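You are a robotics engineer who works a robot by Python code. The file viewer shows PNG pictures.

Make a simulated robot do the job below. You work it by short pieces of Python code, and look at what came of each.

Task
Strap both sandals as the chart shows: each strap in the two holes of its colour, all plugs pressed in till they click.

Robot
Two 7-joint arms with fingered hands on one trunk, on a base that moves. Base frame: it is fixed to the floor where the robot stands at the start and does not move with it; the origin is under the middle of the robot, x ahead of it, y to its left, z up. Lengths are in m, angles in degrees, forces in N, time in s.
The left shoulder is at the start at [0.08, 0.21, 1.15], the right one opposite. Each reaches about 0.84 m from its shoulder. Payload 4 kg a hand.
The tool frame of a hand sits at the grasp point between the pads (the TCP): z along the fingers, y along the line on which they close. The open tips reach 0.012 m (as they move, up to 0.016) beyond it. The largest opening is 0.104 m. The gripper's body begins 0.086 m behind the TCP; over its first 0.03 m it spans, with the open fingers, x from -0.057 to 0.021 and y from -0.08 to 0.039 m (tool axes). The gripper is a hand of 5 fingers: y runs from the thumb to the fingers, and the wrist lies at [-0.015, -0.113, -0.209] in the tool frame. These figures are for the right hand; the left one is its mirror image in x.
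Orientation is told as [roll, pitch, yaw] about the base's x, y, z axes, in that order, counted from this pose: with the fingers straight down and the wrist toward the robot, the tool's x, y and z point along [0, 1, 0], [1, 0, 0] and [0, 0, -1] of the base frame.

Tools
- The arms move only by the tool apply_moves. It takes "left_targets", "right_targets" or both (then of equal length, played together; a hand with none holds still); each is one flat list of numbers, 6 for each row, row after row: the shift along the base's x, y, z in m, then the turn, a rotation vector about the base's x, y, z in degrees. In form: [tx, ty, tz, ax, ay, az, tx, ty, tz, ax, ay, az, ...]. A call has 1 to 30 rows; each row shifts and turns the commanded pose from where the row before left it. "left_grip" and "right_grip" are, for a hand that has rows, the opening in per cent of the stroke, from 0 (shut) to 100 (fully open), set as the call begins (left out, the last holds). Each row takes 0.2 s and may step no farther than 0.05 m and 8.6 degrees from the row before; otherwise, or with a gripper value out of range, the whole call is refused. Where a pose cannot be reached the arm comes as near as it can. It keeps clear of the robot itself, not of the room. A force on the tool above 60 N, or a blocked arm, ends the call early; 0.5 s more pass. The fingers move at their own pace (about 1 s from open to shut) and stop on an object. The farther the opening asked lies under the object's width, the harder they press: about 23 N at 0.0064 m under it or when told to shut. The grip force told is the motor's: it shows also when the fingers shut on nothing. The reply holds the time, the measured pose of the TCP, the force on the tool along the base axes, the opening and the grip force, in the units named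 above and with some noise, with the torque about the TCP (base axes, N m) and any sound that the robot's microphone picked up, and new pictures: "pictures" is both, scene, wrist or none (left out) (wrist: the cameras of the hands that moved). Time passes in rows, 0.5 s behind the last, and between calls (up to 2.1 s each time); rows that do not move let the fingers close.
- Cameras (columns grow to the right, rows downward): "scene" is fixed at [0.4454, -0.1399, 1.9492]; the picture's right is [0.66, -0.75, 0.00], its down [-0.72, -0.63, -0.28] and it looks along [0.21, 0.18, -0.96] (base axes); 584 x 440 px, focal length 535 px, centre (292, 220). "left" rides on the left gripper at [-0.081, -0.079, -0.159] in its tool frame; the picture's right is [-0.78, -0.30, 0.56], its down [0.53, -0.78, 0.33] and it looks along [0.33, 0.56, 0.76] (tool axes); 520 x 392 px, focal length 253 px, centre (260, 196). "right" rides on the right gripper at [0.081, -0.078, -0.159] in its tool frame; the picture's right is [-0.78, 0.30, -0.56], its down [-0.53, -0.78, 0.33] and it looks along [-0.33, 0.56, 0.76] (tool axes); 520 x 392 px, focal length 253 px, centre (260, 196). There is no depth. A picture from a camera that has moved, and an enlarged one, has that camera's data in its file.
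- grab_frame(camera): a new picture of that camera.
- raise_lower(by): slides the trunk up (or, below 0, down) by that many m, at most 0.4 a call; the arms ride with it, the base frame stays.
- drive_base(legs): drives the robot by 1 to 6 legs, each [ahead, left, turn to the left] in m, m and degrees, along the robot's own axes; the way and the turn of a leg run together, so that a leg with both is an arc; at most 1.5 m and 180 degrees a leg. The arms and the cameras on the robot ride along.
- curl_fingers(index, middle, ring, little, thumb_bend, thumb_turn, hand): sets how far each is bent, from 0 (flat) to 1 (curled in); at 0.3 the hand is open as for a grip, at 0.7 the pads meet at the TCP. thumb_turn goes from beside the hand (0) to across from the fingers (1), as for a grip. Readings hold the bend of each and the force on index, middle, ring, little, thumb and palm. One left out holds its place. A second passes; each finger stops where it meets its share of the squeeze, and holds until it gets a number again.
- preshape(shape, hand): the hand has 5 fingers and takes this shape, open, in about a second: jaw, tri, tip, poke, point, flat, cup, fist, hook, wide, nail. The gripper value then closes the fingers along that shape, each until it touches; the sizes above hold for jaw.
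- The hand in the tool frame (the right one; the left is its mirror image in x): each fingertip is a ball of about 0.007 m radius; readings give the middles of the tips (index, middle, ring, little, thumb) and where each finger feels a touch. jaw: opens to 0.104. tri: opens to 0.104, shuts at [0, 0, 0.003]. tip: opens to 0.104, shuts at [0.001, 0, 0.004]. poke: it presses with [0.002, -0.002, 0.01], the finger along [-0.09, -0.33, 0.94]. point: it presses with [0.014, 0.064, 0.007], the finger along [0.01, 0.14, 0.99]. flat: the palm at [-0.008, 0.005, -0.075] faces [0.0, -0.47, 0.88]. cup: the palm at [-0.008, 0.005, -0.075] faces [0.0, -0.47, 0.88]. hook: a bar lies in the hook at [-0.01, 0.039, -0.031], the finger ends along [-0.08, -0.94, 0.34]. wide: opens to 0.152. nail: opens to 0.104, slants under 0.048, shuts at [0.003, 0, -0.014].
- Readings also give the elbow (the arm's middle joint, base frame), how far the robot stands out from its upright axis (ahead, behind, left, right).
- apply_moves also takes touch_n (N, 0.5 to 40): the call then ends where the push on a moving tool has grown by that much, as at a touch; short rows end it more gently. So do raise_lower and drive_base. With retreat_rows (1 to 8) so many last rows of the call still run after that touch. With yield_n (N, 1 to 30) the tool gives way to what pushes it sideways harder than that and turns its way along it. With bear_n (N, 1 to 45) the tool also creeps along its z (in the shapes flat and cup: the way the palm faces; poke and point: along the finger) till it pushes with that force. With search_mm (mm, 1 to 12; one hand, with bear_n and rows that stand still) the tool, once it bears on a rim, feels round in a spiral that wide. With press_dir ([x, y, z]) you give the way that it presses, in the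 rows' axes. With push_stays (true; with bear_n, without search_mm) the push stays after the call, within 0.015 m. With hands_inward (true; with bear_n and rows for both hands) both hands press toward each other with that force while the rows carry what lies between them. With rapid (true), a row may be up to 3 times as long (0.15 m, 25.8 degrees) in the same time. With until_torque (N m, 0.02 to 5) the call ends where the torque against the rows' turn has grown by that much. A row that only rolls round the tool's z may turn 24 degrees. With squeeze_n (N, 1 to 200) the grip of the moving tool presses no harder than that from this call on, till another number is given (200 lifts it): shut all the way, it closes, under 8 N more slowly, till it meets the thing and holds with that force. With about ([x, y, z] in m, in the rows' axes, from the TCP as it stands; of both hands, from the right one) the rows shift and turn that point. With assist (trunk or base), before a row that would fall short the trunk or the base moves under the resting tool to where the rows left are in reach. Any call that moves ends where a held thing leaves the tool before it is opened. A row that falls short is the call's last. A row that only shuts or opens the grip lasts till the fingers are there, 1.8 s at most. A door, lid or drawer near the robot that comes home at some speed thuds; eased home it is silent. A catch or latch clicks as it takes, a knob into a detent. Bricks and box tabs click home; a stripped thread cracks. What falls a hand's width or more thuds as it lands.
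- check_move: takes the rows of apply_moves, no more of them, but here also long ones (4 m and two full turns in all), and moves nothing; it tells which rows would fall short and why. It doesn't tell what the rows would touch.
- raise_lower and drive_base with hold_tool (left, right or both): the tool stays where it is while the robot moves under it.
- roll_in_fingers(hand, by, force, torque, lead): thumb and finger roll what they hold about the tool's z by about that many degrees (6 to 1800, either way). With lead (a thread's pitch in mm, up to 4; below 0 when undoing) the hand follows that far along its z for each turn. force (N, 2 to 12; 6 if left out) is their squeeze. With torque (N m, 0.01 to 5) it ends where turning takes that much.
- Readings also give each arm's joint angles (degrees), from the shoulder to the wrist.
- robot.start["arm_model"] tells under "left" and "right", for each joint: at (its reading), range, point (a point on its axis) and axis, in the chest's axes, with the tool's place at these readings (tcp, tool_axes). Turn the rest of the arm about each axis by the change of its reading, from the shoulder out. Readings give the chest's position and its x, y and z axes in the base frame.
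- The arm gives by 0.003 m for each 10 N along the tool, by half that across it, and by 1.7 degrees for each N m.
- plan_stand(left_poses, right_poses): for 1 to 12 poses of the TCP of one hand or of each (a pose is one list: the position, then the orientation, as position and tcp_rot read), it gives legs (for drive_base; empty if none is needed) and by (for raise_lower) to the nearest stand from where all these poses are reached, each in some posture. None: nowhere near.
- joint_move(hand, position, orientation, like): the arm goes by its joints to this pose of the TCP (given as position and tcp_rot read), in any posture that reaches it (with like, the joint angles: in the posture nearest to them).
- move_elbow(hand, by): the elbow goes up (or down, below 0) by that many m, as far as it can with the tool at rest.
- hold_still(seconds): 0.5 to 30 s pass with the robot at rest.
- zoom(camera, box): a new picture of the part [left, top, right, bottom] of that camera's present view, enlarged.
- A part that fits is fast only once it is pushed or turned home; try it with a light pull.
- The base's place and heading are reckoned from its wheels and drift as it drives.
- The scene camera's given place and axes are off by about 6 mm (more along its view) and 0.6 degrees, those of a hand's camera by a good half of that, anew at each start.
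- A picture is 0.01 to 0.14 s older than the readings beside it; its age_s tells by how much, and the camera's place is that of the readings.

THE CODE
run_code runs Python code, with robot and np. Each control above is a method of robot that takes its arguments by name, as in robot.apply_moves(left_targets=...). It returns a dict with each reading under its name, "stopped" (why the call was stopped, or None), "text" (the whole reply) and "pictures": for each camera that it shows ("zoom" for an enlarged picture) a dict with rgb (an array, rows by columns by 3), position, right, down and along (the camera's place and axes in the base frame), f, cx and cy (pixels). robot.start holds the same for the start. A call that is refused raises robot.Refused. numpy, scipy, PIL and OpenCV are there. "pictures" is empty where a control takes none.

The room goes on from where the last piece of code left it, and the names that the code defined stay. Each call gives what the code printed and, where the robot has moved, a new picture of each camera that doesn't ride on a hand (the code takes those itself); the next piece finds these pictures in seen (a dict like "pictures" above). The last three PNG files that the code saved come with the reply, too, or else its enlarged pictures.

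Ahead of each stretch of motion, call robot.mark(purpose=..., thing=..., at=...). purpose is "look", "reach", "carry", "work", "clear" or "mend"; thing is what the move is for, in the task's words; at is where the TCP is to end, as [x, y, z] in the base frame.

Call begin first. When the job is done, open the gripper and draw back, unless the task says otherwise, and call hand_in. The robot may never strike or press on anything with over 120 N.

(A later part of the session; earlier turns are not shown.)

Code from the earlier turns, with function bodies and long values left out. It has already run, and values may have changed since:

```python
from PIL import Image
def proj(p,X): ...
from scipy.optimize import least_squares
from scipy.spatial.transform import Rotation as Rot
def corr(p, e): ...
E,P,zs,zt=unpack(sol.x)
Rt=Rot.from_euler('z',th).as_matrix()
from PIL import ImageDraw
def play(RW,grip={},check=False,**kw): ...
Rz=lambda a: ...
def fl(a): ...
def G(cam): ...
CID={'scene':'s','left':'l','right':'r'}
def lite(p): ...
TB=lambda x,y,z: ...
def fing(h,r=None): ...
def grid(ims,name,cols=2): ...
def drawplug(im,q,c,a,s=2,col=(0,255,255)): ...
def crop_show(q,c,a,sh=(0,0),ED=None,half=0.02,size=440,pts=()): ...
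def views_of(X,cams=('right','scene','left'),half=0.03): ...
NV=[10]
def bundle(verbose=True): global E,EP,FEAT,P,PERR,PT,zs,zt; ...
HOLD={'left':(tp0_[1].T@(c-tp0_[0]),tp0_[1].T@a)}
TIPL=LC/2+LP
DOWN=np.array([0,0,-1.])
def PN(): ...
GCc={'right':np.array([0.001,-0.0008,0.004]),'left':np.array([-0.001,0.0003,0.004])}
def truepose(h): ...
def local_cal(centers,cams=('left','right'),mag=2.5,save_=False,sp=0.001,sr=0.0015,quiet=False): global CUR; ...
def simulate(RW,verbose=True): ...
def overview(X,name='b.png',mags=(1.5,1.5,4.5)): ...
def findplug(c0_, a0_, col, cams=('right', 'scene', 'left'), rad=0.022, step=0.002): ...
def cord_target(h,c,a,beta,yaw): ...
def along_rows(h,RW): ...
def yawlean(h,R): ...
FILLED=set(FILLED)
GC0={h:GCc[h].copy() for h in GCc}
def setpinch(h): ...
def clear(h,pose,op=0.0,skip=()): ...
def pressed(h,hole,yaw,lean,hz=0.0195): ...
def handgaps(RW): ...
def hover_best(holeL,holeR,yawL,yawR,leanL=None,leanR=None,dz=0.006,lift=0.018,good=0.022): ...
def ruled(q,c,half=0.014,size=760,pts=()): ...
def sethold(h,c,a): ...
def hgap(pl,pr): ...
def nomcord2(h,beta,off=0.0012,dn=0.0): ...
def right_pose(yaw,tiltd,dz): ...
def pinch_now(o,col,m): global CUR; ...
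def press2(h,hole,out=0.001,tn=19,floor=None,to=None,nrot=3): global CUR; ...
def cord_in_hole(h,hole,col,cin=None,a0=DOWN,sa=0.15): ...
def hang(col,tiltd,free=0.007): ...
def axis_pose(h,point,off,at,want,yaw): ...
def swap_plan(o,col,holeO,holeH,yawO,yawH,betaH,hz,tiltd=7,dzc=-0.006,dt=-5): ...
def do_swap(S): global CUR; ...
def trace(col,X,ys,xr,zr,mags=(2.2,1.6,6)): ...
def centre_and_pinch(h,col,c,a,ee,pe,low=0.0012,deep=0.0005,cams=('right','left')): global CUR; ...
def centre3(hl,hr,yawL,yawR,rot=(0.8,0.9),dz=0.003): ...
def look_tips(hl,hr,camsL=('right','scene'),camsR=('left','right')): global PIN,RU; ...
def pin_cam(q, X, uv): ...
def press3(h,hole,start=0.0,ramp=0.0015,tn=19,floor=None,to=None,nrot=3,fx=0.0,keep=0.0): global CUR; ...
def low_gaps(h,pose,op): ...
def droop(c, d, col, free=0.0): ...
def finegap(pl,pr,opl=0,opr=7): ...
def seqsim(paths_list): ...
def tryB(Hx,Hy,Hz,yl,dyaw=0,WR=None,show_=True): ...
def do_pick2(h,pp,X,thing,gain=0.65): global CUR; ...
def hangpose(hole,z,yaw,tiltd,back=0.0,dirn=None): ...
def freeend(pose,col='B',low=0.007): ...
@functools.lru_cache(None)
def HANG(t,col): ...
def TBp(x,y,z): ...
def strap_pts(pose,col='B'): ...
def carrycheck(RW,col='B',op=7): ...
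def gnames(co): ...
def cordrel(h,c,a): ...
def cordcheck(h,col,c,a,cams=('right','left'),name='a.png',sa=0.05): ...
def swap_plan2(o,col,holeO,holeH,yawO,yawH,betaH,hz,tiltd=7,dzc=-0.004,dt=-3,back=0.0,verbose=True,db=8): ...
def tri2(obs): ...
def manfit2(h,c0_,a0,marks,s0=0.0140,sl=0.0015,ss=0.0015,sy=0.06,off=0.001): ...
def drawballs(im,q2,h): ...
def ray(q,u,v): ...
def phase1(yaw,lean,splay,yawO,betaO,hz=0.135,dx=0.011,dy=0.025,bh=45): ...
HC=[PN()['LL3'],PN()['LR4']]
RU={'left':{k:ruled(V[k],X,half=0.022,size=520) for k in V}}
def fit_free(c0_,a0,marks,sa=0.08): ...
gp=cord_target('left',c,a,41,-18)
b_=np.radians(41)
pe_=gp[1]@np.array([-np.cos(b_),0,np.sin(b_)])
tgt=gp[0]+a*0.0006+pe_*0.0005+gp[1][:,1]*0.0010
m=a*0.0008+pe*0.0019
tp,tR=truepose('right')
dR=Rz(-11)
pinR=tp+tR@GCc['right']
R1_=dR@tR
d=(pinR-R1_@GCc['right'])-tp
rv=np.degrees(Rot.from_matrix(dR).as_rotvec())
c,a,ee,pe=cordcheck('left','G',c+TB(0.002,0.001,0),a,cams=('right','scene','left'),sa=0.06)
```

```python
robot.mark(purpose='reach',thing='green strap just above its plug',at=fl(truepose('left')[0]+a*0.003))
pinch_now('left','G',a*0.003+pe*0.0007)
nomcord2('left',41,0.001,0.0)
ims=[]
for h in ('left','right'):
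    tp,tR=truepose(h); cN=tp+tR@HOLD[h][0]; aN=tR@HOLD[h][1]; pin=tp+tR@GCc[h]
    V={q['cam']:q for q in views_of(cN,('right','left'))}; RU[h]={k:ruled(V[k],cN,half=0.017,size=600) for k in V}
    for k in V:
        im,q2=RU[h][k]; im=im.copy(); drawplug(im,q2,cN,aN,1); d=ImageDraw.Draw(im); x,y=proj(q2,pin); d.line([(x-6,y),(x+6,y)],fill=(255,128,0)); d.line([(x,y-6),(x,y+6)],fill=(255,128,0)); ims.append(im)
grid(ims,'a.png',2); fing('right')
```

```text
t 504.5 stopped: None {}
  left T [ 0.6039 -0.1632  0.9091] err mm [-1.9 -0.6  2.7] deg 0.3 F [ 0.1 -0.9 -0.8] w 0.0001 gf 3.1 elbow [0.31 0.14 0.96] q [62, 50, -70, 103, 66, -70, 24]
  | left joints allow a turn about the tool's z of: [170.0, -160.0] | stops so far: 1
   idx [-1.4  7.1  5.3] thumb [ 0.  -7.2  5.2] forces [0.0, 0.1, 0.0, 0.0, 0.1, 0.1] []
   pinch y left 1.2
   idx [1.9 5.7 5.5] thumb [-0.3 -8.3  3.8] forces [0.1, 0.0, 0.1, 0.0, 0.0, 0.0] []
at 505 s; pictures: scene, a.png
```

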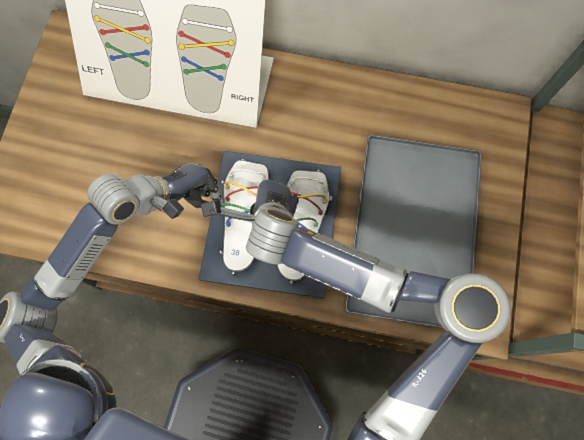

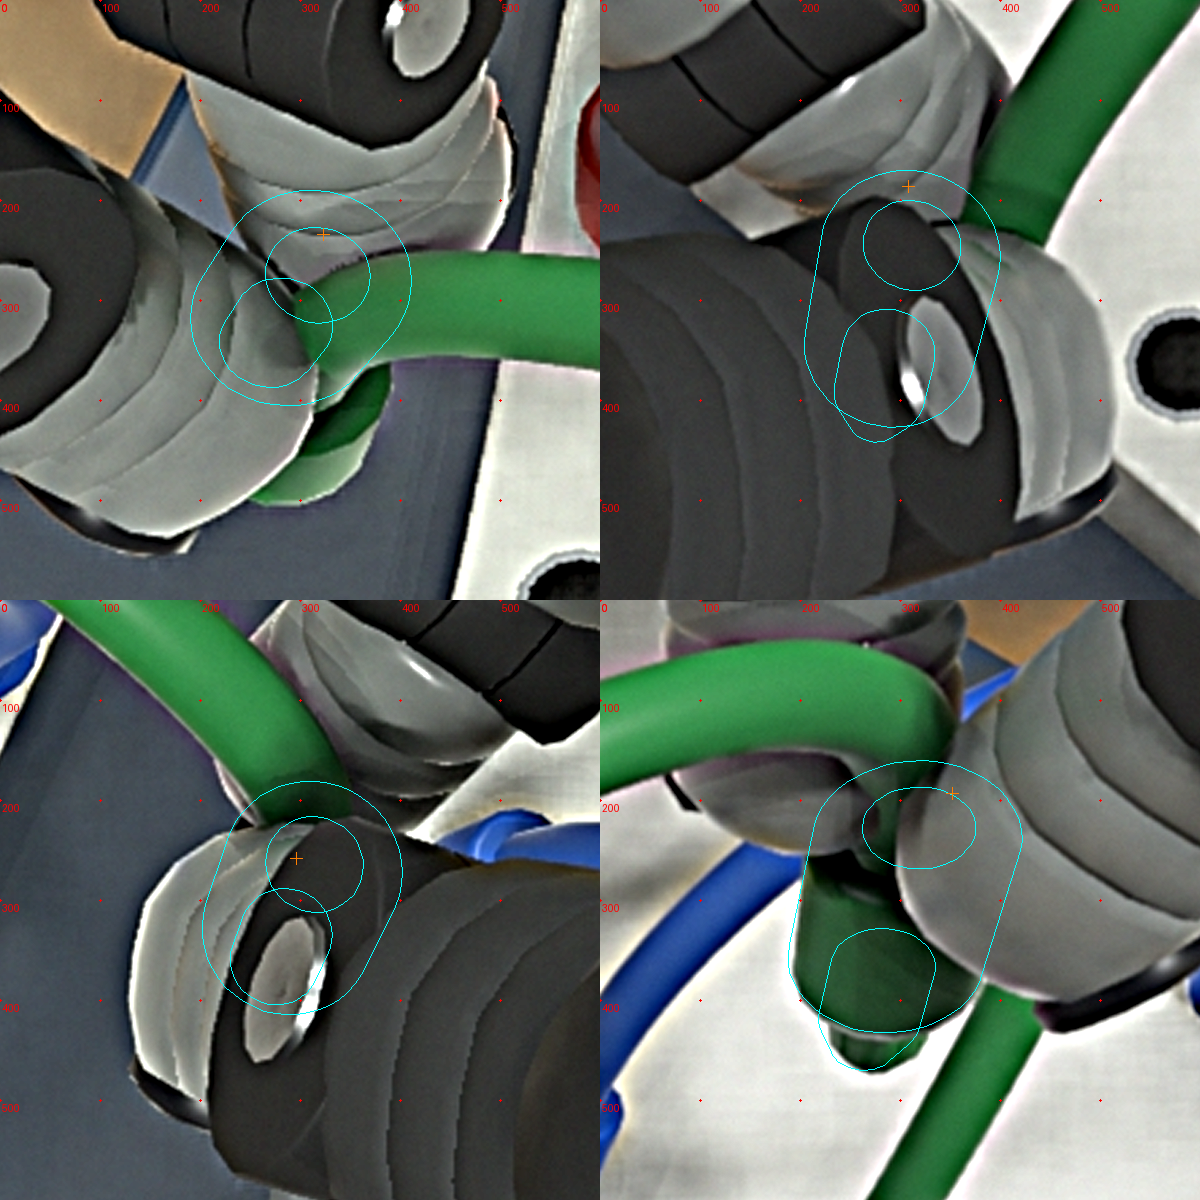

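```python
mR=[(RU['right']['left'][1],dict(collar=[(194,350),(196,380),(210,410),(245,432),(285,440),(325,430),(360,405),(378,380),(204,280)],pin=[(228,430),(245,462),(275,474),(305,462),(328,438)],rim=[(210,272),(240,292),(280,303)]))]
tp,tR=truepose('right'); cN=tp+tR@HOLD['right'][0]; aN=tR@HOLD['right'][1]
cR,aR=manfit2('right',cN,aN,mR,s0=0.0135,off=0.0,sy=0.1)
print('cord lean azimuth',np.degrees(np.arctan2(*(-(Rt.T@aR)[[0,1]]))), 'pinch',(Rt.T@(tp+tR@GCc['right'])).round(4))
mL=[(RU['left']['right'][1],dict(collar=[(390,370),(390,410),(365,455),(340,490),(300,506),(255,499)]))]
tp,tR=truepose('left'); c0=tp+tR@(HOLD['left'][0]+np.array([-0.004,-0.002,0.004]))
q=RU['left']['right'][1]; print(proj(q,c0))
im=RU['right']['left'][0].copy(); drawplug(im,RU['right']['left'][1],cR,aR,1); im.save('a.png')
for t in (10,16,22,28,34,40): print(t,np.round(hang('G',t),3))
```

```text
right [ 0.5735 -0.2605  0.9492] axisT [-0.099 -0.265 -0.959] tilt from down 16.4 beta 27 at_y 0.06 res [-0.6 -0.9  0.3  0.4  0.7 -0.3 -1.7 -1.6 -1.4 -0.   0.1  0.   0.4  0.6
  1.2  0.  -0.6  0.1 -1.7 -0.5  0.   0.6] tip sd mm [0.3 0.9 1. ]
cord lean azimuth 20.53986750266399 pinch [ 0.5723 -0.2561  0.9624]
[352.75205589 393.90941051]
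10 [ 0.097 -0.063 21.971]
16 [ 0.097 -0.069 20.725]
22 [ 0.095 -0.074 19.555]
28 [ 0.094 -0.079 18.45 ]
34 [ 0.092 -0.085 17.404]
40 [ 0.09 -0.09 16.41]
at 505 s; pictures: a.png
```

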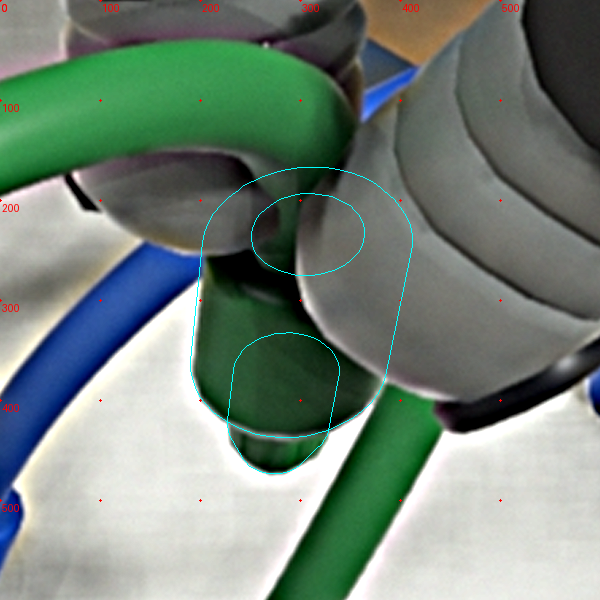

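```python
sethold('right',cR,aR); GCc['left']=GC0['left'].copy()
tp,tR=truepose('left'); b_=np.radians(41); pe_=tR@np.array([-np.cos(b_),0,np.sin(b_)])
m=pe_*0.0022-tR[:,1]*0.004
robot.mark(purpose='mend',thing='regrip the green strap just above its plug',at=fl(tp+m))
play({'left':np.array([np.zeros(6),np.r_[m,0,0,0]])},{'left':18}); CUR={}; local_cal(HC); fing('left')
c0=findplug(TB(0.600,-0.163,0.890),a,'G',cams=('right','left'),rad=0.008,step=0.001); print((Rt.T@c0).round(4))
c,a,ee,pe=cordcheck('left','G',TB(0.5995,-0.162,0.890),a,cams=('right','left'),sa=0.06)
```

```text
t 506.5 stopped: None {}
  left T [ 0.6008 -0.1645  0.9059] err mm [-0.5 -1.1 -0. ] deg 0.2 F [-0.4 -0.1  0.4] w 0.02 gf 0.1 elbow [0.31 0.14 0.95] q [63, 50, -70, 104, 66, -70, 24]
  | left joints allow a turn about the tool's z of: [170.0, -160.0] | stops so far: 1
   corr left 2 holes [-1.   0.8  0.4] rms 0.58 | right 2 holes [-0.1 -0.2  0.3] rms 0.29
   idx [ 0.2 17.5  4.1] thumb [ -0.1 -17.8   3.3] forces [0.0, 0.0, 0.0, 0.0, 0.0, 0.0] []
[ 0.5989 -0.1647  0.894 ]
 plug [ 0.6006 -0.163   0.8869] axisT [ 0.044  0.175 -0.984] tilt from down 10.4 score 8
   rel: along 2.2 toward tips 0.1 side -0.6 beta 39
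at 506 s; pictures: scene, a.png
```

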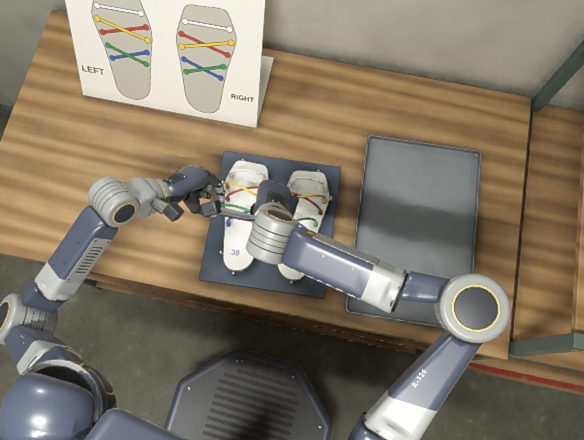

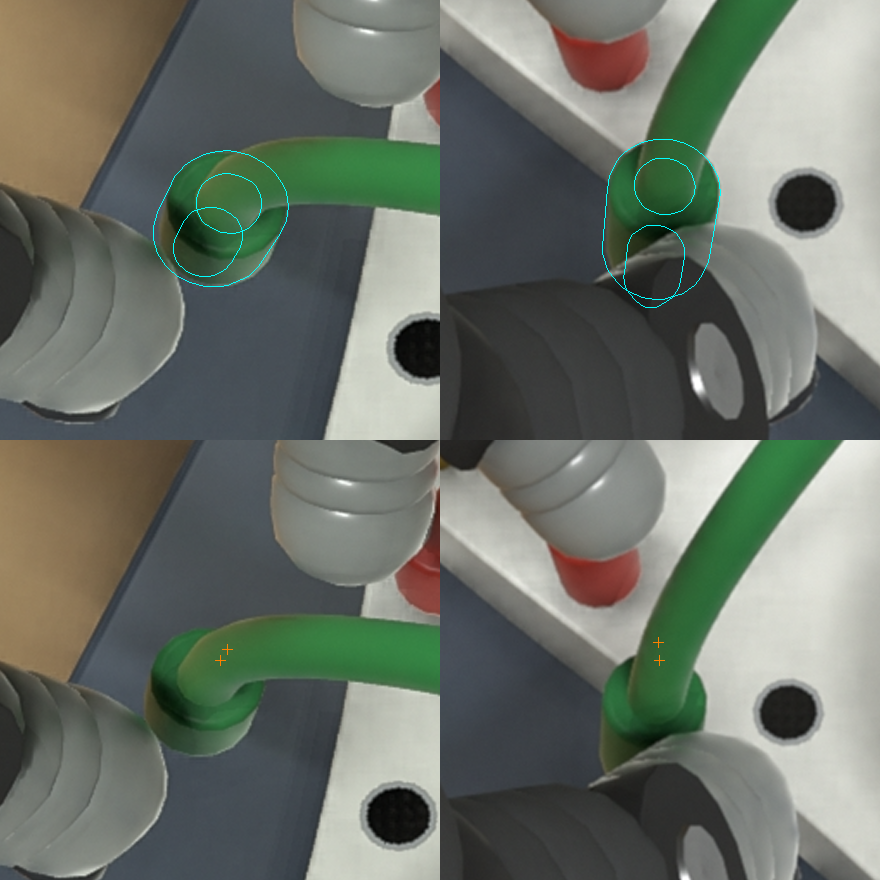

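```python
tp,tR=truepose('left'); m=a*0.0030+pe*0.0022+tR[:,1]*(-0.0008)
play({'left':np.array([np.r_[m,0,0,0]])}); CUR={}; local_cal(HC)
c,a,ee,pe=cordcheck('left','G',c,a,cams=('right','left'),sa=0.05)
if -0.0030<ee[1]<-0.0013 and -0.003<ee[0]<0.0006:
    play({'left':np.zeros((4,6))},{'left':0},squeeze_n=6); CUR={}; fing('left'); local_cal(HC,quiet=True); setpinch('left')
    nomcord2('left',40,0.0,ee[0]); tp,tR=truepose('left'); cN=tp+tR@HOLD['left'][0]; aN=tR@HOLD['left'][1]; pin=tp+tR@GCc['left']
    grid([crop_show(q,cN,aN,pts=[pin],size=600,half=0.017) for q in views_of(cN,('right','left'))],'b.png',2)
```

```text
t 506.9 stopped: None {}
  left T [ 0.5983 -0.1639  0.9036] err mm [-1.7  0.8  1. ] deg 0.2 F [ 0.4 -0.8  0.4] w 0.02 gf 0.0 elbow [0.31 0.14 0.95] q [63, 49, -71, 104, 65, -70, 24]
  | left joints allow a turn about the tool's z of: [170.0, -160.0] | stops so far: 1
   corr left 2 holes [-0.3 -1.2  0.4] rms 0.49 | right 2 holes [-0.1 -0.3  0.3] rms 0.29
 plug [ 0.5999 -0.1626  0.8871] axisT [ 0.044  0.178 -0.983] tilt from down 10.5 score 10
   rel: along -0.7 toward tips -1.9 side -0.2 beta 39
t 508.8 stopped: None {}
  left T [ 0.5984 -0.164   0.9038] err mm [-1.6  0.7  1.2] deg 0.2 F [-0.   0.9  0.4] w 0.0001 gf 5.9 elbow [0.31 0.14 0.95] q [63, 49, -71, 104, 65, -70, 24]
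  | left joints allow a turn about the tool's z of: [170.0, -160.0] | stops so far: 1
   idx [-1.6  7.6  4.4] thumb [ 0.5 -9.2  3.8] forces [0.1, 0.0, 0.1, 0.0, 0.0, 0.0] []
   pinch y left 0.4
at 509 s; pictures: scene, a.png, b.png
```

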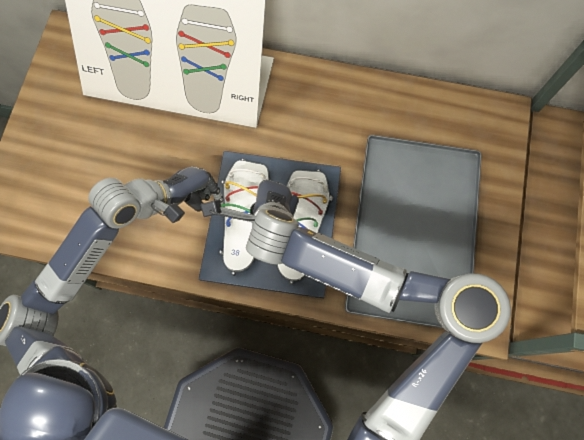

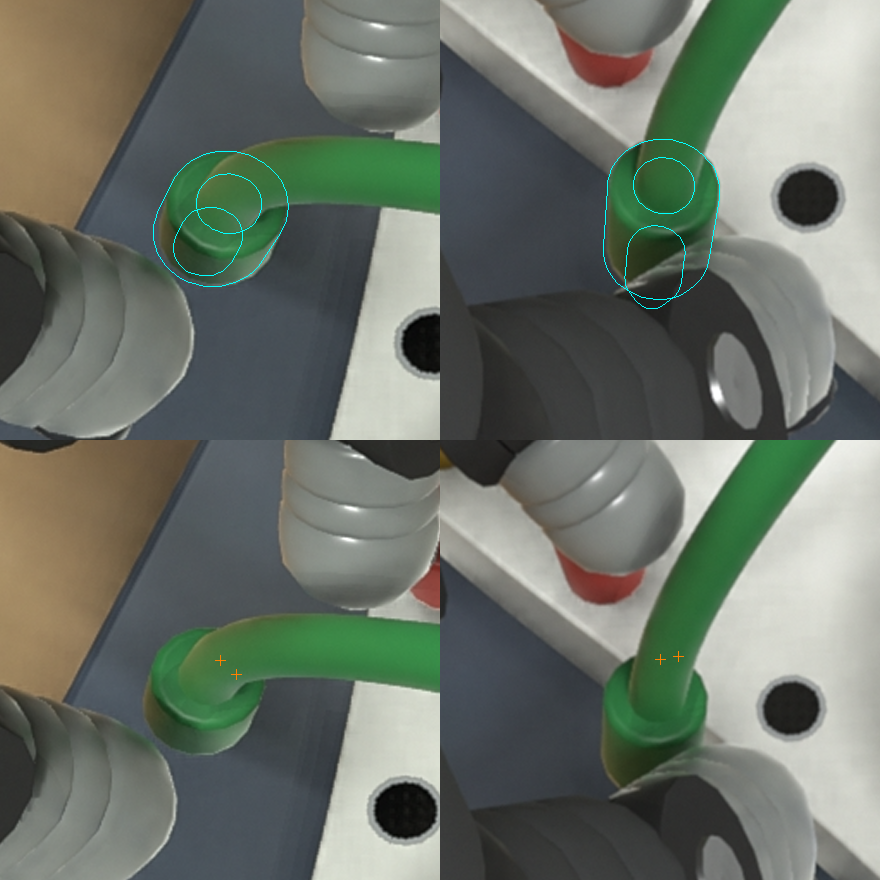

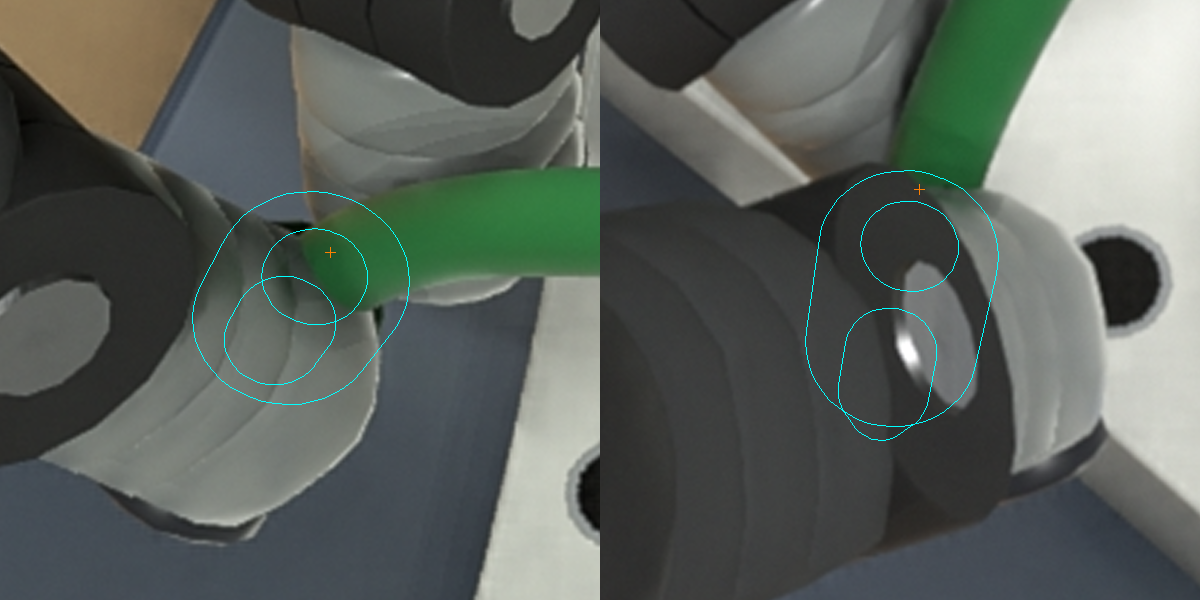

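```python
nomcord2('left',42,0.0008,-0.0007)
for yl,ll,yr,lr in ((0,47,-36,32),(2,47,-38,32),(0,45,-34,30),(4,48,-40,34)):
    print(yl,ll,yr,lr,'gap %.3f'%hgap(pressed('left','LL3',yl,ll),pressed('right','LR4',yr,lr)),clear('left',pressed('left','LL3',yl,ll))[0],clear('right',pressed('right','LR4',yr,lr))[0])
RW,g,ok=hover_best('LL3','LR4',2,-38,47,32,dz=0.008,lift=0.010)
print(handgaps(RW).round(3))
```

```text
0 47 -36 32 gap 0.039 [(np.float64(2.2), 'LR', 'index'), (np.float64(8.3), 'LB', 'thumb')] [(np.float64(1.5), 'RG', 'ring'), (np.float64(10.6), 'LB', 'index')]
2 47 -38 32 gap 0.039 [(np.float64(2.9), 'LR', 'index'), (np.float64(7.8), 'LB', 'thumb')] [(np.float64(3.2), 'RG', 'ring'), (np.float64(10.9), 'LB', 'index')]
0 45 -34 30 gap 0.039 [(np.float64(2.1), 'LR', 'index'), (np.float64(8.2), 'LB', 'thumb')] [(np.float64(-0.1), 'RG', 'ring'), (np.float64(10.2), 'LB', 'index')]
4 48 -40 34 gap 0.039 [(np.float64(3.6), 'LR', 'index'), (np.float64(7.3), 'LB', 'thumb')] [(np.float64(4.8), 'RG', 'ring'), (np.float64(11.1), 'LB', 'index')]
   timing (0.5, 0.5, 0, 0) gap 0.042 L [ 2. 47. -0.] R [-40.  32.   4.]
   left plug tips [[0.601, -0.161, 0.872], [0.602, -0.167, 0.871], [0.603, -0.173, 0.871], [0.605, -0.18, 0.87], [0.606, -0.181, 0.86]] arch gap (np.float64(9.6), 'LR', 'index')
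   right plug tips [[0.572, -0.264, 0.93], [0.573, -0.259, 0.913], [0.575, -0.254, 0.895], [0.577, -0.25, 0.877], [0.578, -0.248, 0.86]] arch gap (np.float64(9.4), 'RG', 'ring')
  sim left 9 rows q [73, 30, -75, 108, 54, -60, 37] err 0.0000 margin 34 elbow [0.24 0.09 0.89] gaps: table 0.085 post 0.627 shelf 0.618
  sim right 9 rows q [9, 88, -106, 104, 38, -79, 149] err 0.0000 margin 23 elbow [ 0.43 -0.58  1.14] gaps: table 0.178 post 0.143 shelf 0.175
  arm-arm gap min 0.042 at row 0, end 0.043
[0.042 0.042 0.043 0.045 0.047 0.048 0.045 0.043 0.043]
at 509 s; pictures: scene
```

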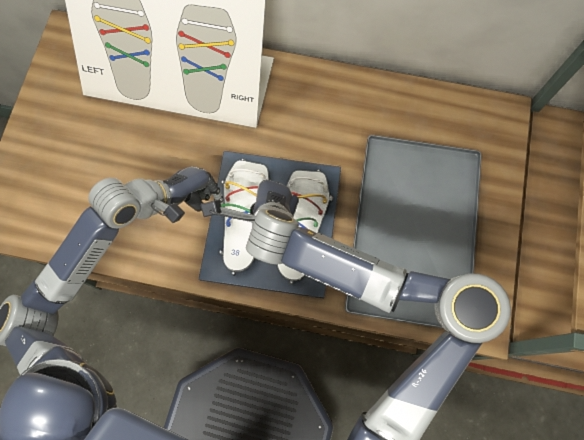

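```python
RW,g,ok=hover_best('LL3','LR4',2,-37,46,30,dz=0.008,lift=0.010)
if g>0.02 and ok:
    robot.mark(purpose='carry',thing='green strap',at=fl(along_rows('left',RW)[-1][0]))
    play(RW); CUR={}; fing('left'); fing('right'); local_cal(HC)
    out=look_tips('LL3','LR4',camsL=('right','scene'),camsR=('left','right'))
    overview((out[0][0]+out[1][0])/2)
```

```text
timing (0.5, 0.5, 0, 0) gap 0.040 L [ 2. 46.  0.] R [-39.  30.   4.]
   left plug tips [[0.601, -0.161, 0.872], [0.602, -0.167, 0.871], [0.603, -0.173, 0.871], [0.605, -0.18, 0.87], [0.606, -0.181, 0.86]] arch gap (np.float64(9.4), 'LR', 'index')
   right plug tips [[0.572, -0.264, 0.93], [0.573, -0.259, 0.913], [0.575, -0.254, 0.895], [0.577, -0.25, 0.876], [0.578, -0.248, 0.86]] arch gap (np.float64(8.9), 'RG', 'ring')
  sim left 9 rows q [73, 31, -75, 108, 53, -61, 38] err 0.0000 margin 34 elbow [0.24 0.09 0.89] gaps: table 0.087 post 0.627 shelf 0.617
  sim right 9 rows q [9, 89, -106, 102, 41, -79, 147] err 0.0000 margin 23 elbow [ 0.43 -0.57  1.15] gaps: table 0.183 post 0.147 shelf 0.179
  arm-arm gap min 0.040 at row 2, end 0.042
t 511.1 stopped: None {}
  left T [ 0.6053 -0.1769  0.8911] err mm [ 0.4 -2.2 -1.3] deg 0.4 F [ 0.3 -0.2 -0.1] w 0.0001 gf 5.8 elbow [0.24 0.09 0.89] q [73, 31, -75, 109, 53, -61, 38]
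  right T [ 0.5745 -0.251   0.8924] err mm [ 0.1 -0.5 -0.8] deg 0.3 F [ 0.2 -0.5 -0.9] w 0.0 gf 6.0 elbow [ 0.43 -0.58  1.14] q [8, 88, -105, 103, 40, -80, 146]
  | left joints allow a turn about the tool's z of: [190.0, -140.0] | right joints allow a turn about the tool's z of: [70.0, -360.0] | stops so far: 1
   idx [-1.6  7.6  4.4] thumb [ 0.5 -9.2  3.8] forces [0.0, 0.1, 0.1, 0.0, 0.0, 0.0] []
   idx [1.9 5.7 5.5] thumb [-0.3 -8.3  3.8] forces [0.1, 0.1, 0.0, 0.0, 0.0, 0.0] []
   corr left 1 holes [ 1.   0.4 -0.5] rms 0.46 | right 1 holes [ 1.7 -0.1  0.6] rms 0.70
   left predicted tip [ 0.4 -1.7  4.7] pinch [ 0.5  1.3 34.7]
   right predicted tip [ 0.6 -0.9  7.4] pinch [-1.9  0.2 37.4]
at 511 s; pictures: scene, a.png, b.png
```

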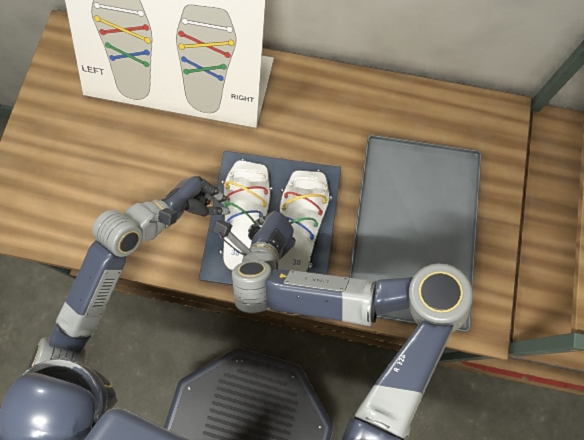

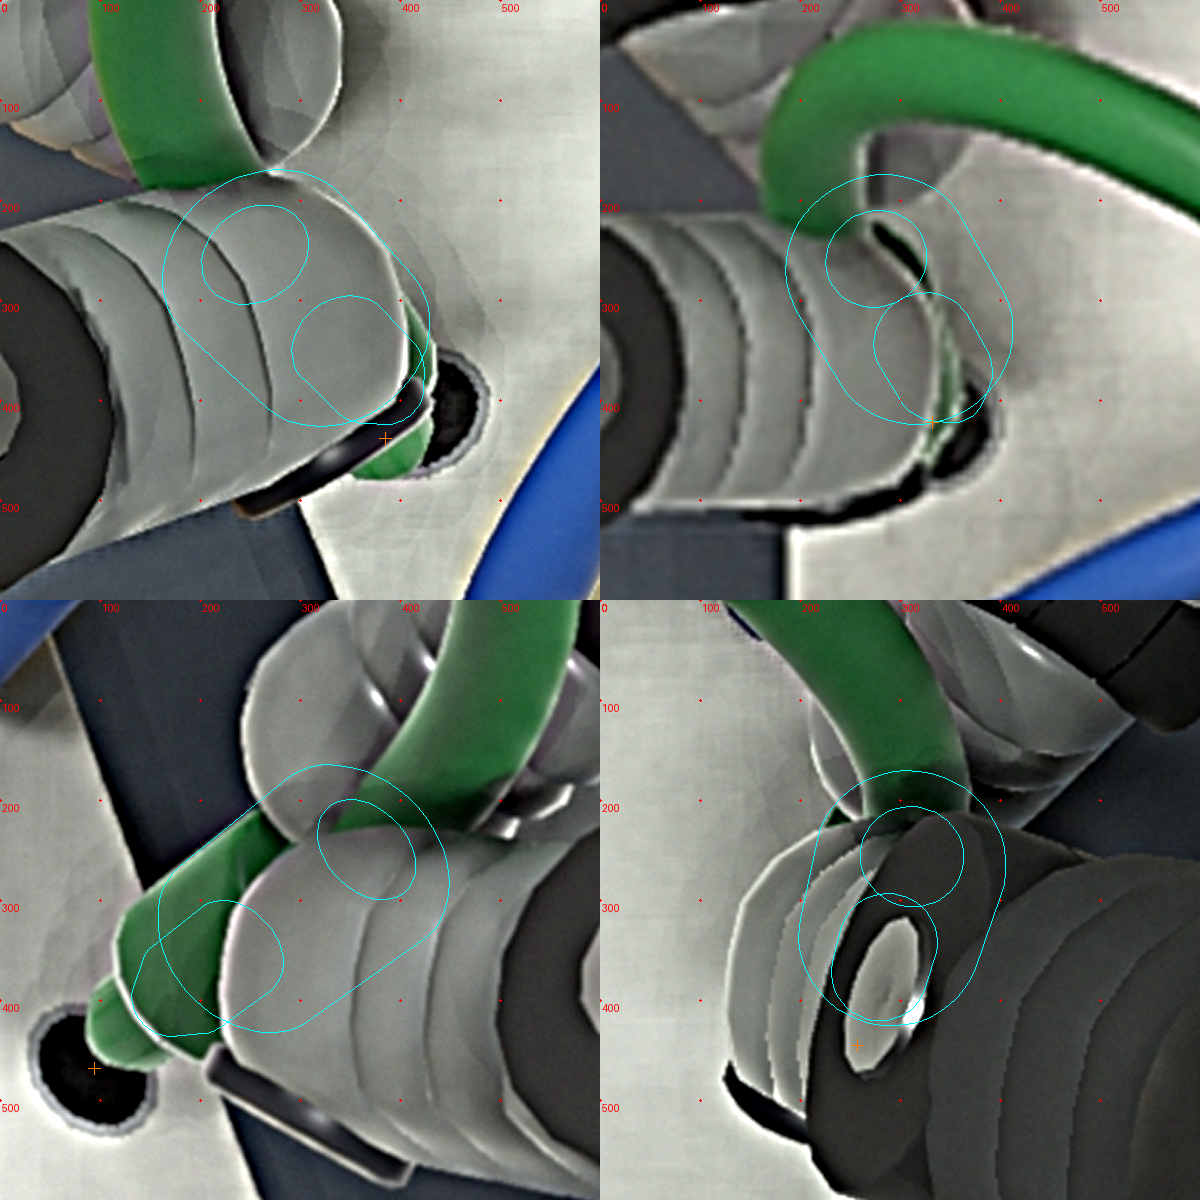

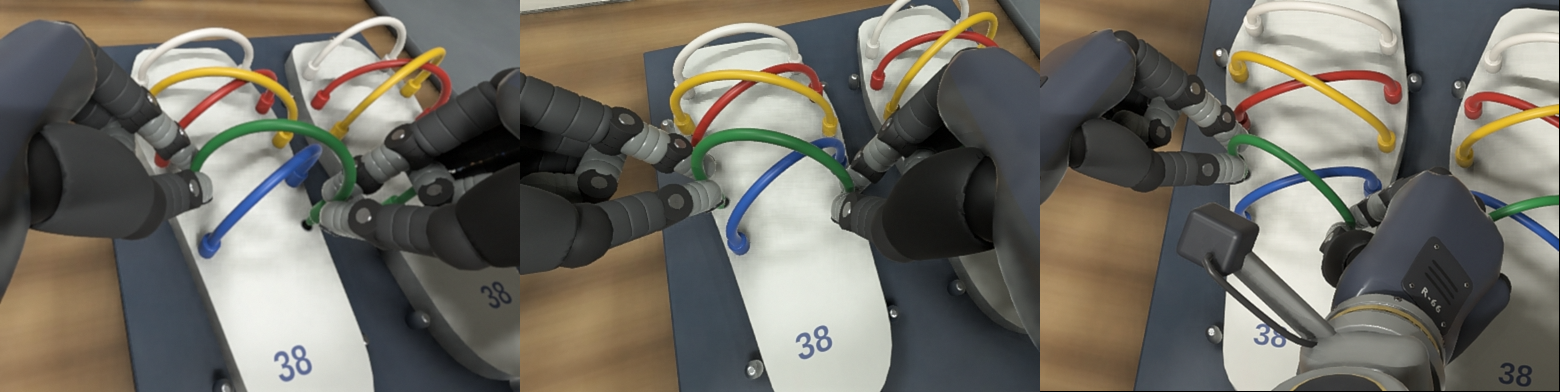

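```python
N=PN(); ims=[]
for cam in ('right','left'):
    for k in ('LL4','LR3','LR2','RL4'):
        X=N[k]+(0,0,0.007); V=views_of(X,(cam,),half=0.016)
        ims.append(crop_show(V[0],X,DOWN,half=0.014,size=380) if V else Image.new('RGB',(380,380)))
grid(ims,'a.png',4)
```

```text
at 511 s; pictures: a.png
```

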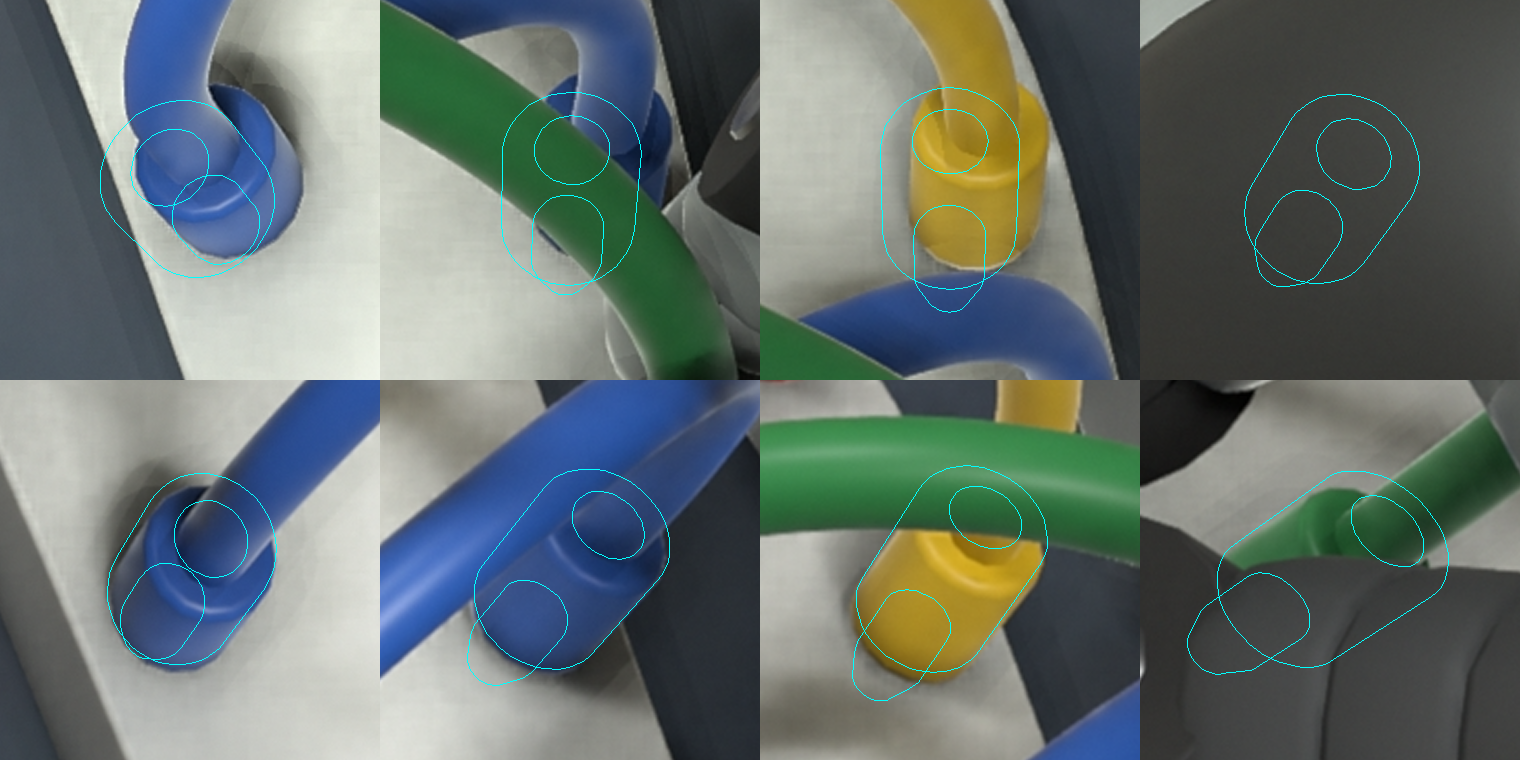

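```python
def man_cal(cam,obs,sp=0.001,sr=0.0015):
    # obs: (crop camera, 3-D point, pixel in that crop)
    p=lite(G(cam)); nb=[(X,np.array([(uv[0]-q['cx'])/q['f'],(uv[1]-q['cy'])/q['f']])) for q,X,uv in obs]
    def f(e):
        q=corr(p,E[CID[cam]]+e); r=[]
        for X,n_ in nb:
            d=X-q['position']; z=d@q['along']; r+=list((np.array([d@q['right'],d@q['down']])/z-n_)*z/0.0002)
        return np.r_[r,e/np.array([sp]*3+[sr]*3)]
    s=least_squares(f,np.zeros(6),x_scale=1e-3); NV[0]+=1; pid=CID[cam]+str(NV[0]); PERR[pid]=s.x; CUR[cam]=pid; print('   man corr',cam,(s.x[:3]*1000).round(1),s.fun[:-6].round(1))
FILLED.update(('LL3','LR4')); N=PN()
man_cal('right',[(RU['left']['right'][1],N['LL3'],(427,413))])
man_cal('left',[(RU['right']['left'][1],N['LR4'],(93,470.5))])
out=look_tips('LL3','LR4',camsL=('right','scene'),camsR=('left','right'))
```

```text
man corr right [-0.1  1.  -0.3] [-0.   0.2]
   man corr left [ 1.1  0.3 -0.4] [0.2 0.1]
   left predicted tip [ 0.5 -1.8  4.8] pinch [ 0.6  1.2 34.7]
   right predicted tip [-0.2  1.6  7.4] pinch [-2.6  2.6 37.4]
at 511 s; pictures: a.png
```

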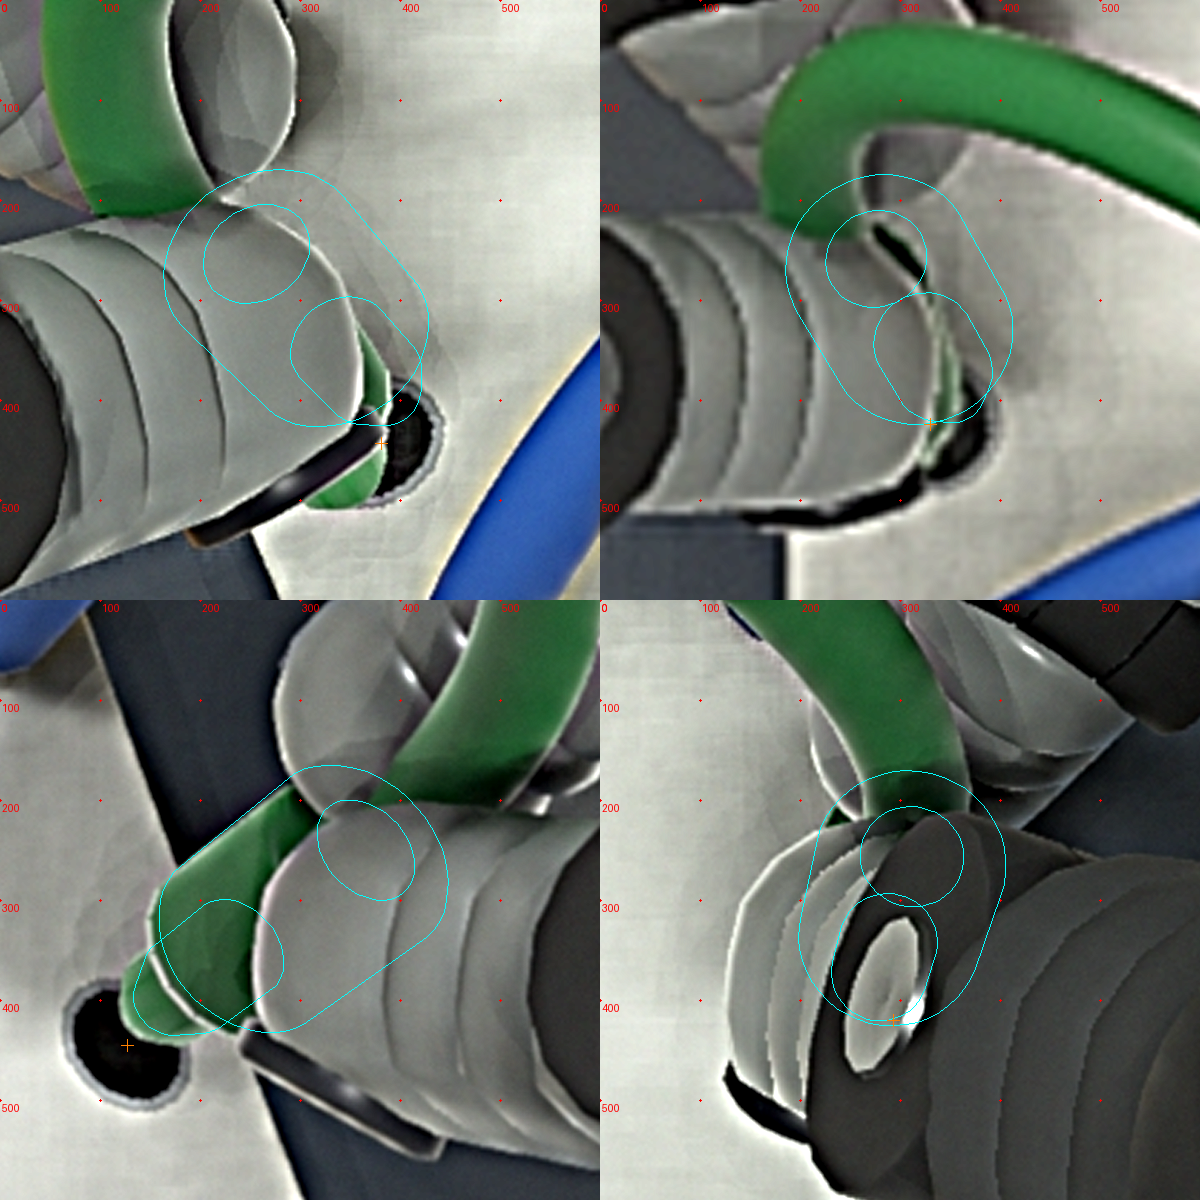

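```python
(cL,aL),(cR,aR)=out
qs=pin_cam(RU['left']['scene'][1],N['LL3'],(328,421))
mL=[(RU['left']['right'][1],dict(collar=[(356,320),(375,355),(388,390),(388,410)],pin=[(386,450),(380,485),(360,505),(330,510),(305,503)])),(qs,dict(collar=[(275,222),(300,240),(325,280),(345,330),(362,375),(358,410),(335,450)]))]
cL2,aL2=manfit2('left',cL,aL,mL,s0=0.0138,off=0.001,sl=0.002,sy=0.1)
mR=[(RU['right']['left'][1],dict(collar=[(295,188),(230,230),(175,272),(152,305),(148,345),(165,390),(200,425),(235,435)],pin=[(140,360),(121,390),(125,425),(150,443),(190,442)])),(RU['right']['right'][1],dict(collar=[(222,222),(245,206)]))]
cR2,aR2=manfit2('right',cR,aR,mR,s0=0.0135,off=0.0,sl=0.002,sy=0.1)
for h,c_,a_,k in (('left',cL2,aL2,'LL3'),('right',cR2,aR2,'LR4')): print(h,'tip-hole',(Rt.T@(c_+TIPL*a_-PN()[k])*1000).round(1))
ims=[]
for (im,q2),c_,a_ in ((RU['left']['right'],cL2,aL2),((RU['left']['scene'][0],qs),cL2,aL2),(RU['right']['left'],cR2,aR2),(RU['right']['right'],cR2,aR2)):
    im=im.copy(); drawplug(im,q2,c_,a_,1); ims.append(im)
grid(ims,'a.png',2)
```

```text
left [ 0.6033 -0.1795  0.8726] axisT [-0.074 -0.02  -0.997] tilt from down 4.4 beta 45 at_y -0.07 res [-0.8 -1.5 -2.  -1.8  0.4 -0.1 -0.5  0.3  0.3  0.4 -0.2 -0.2  0.9  2.1
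  1.9  2.   0.6  1.3 -0.2 -0.1 -0.7] tip sd mm [0.6 0.3 1.3]
   right [ 0.5764 -0.2463  0.8761] axisT [ 0.048  0.045 -0.998] tilt from down 3.8 beta 26 at_y 0.07 res [-0.5  0.5  0.2 -0.1  0.3  0.4  0.1 -1.5 -1.1  0.3  0.3  0.1 -0.   0.3
 -0.7  0.1 -0.7  0.3  0.   0.7] tip sd mm [0.2 0.5 0.7]
left tip-hole [-3.5  1.3  4. ]
right tip-hole [-0.4  2.7  7.5]
at 511 s; pictures: a.png
```

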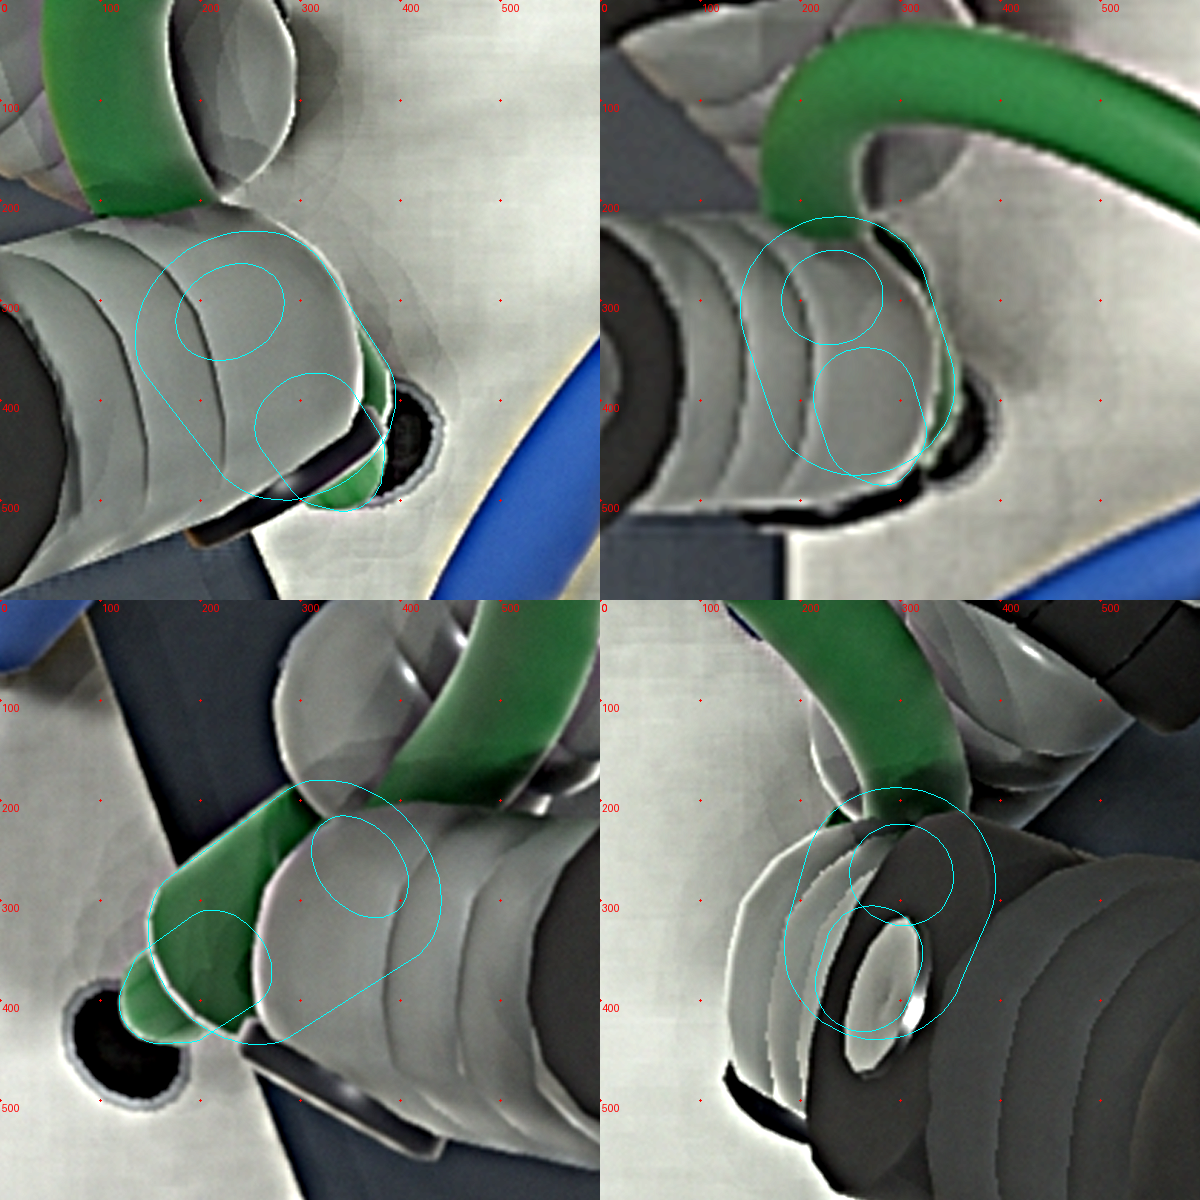

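```python
cL2,aL2=manfit2('left',cL2,aL2,mL,s0=0.0132,off=0.001,sl=0.002,ss=0.003,sy=0.1); print('tip-hole',(Rt.T@(cL2+TIPL*aL2-PN()['LL3'])*1000).round(1))
sethold('left',cL2,aL2); sethold('right',cR2,aR2)
RW=centre3('LL3','LR4',2,-37,rot=(0.4,0.4),dz=0.0035)
g=simulate(RW); print(clear('left',along_rows('left',RW)[-1]),clear('right',along_rows('right',RW)[-1]))
if g>0.015:
    robot.mark(purpose='carry',thing='green strap',at=fl(along_rows('left',RW)[-1][0]))
    play(RW); CUR={}
    out=look_tips('LL3','LR4',camsL=('right','scene'),camsR=('left','right'))
    N=PN(); ims=[]; RC_={}
    for cam in ('right','left'):
        for k in ('LL4','LR2'):
            X=N[k]+(0,0,0.006); V=views_of(X,(cam,),half=0.016); im,q2=ruled(V[0],X,half=0.012,size=400); RC_[cam,k]=q2; drawplug(im,q2,X,DOWN,1); ims.append(im)
    grid(ims,'b.png',4)
```

```text
left [ 0.6035 -0.1794  0.8717] axisT [-0.069 -0.02  -0.997] tilt from down 4.1 beta 45 at_y -0.06 res [-0.6 -1.4 -2.  -1.9  0.4 -0.1 -0.5  0.3  0.3  0.4 -0.2 -0.3  0.8  2.
  1.9  2.1  0.8  1.2 -0.3 -0.  -0.6] tip sd mm [0.8 0.4 2. ]
tip-hole [-3.2  1.5  3.2]
   left [ 2.3 -1.7  0.4] [ 1. 46. -2.]
   right [ 1.  -2.1 -3.9] [-39.  28.   4.]
  sim left 2 rows q [72, 31, -75, 109, 52, -60, 38] err 0.0000 margin 35 elbow [0.24 0.09 0.89] gaps: table 0.085 post 0.626 shelf 0.616
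  sim right 2 rows q [9, 88, -105, 101, 42, -79, 144] err 0.0000 margin 28 elbow [ 0.43 -0.57  1.14] gaps: table 0.182 post 0.149 shelf 0.178
  arm-arm gap min 0.040 at row 1, end 0.040
([(np.float64(7.2), 'LR', 'index'), (np.float64(11.3), 'LB', 'thumb')], 'low 0.883 thumb at [ 0.598 -0.179  0.89 ]') ([(np.float64(5.7), 'RG', 'ring'), (np.float64(12.0), 'LB', 'index')], 'low 0.880 thumb at [ 0.569 -0.246  0.887]')
t 512.0 stopped: None {}
  left T [ 0.6077 -0.1785  0.8915] err mm [ 0.4 -2.  -1.3] deg 0.7 F [0.1 0.4 0.7] w 0.0001 gf 5.3 elbow [0.24 0.08 0.89] q [74, 30, -76, 109, 52, -59, 36]
  right T [ 0.5745 -0.2523  0.8884] err mm [-1.   0.3 -0.9] deg 0.2 F [ 0.9 -0.1 -0.5] w 0.0 gf 5.7 elbow [ 0.43 -0.57  1.15] q [8, 88, -106, 102, 41, -79, 145]
  | left joints allow a turn about the tool's z of: [190.0, -140.0] | right joints allow a turn about the tool's z of: [70.0, -360.0] | stops so far: 1
   left predicted tip [0.5 0.1 5.9] pinch [ 3.3 -0.2 37.5]
   right predicted tip [-1.3 -1.   4.3] pinch [-3.  -0.6 34.3]
at 512 s; pictures: scene, a.png, b.png
```

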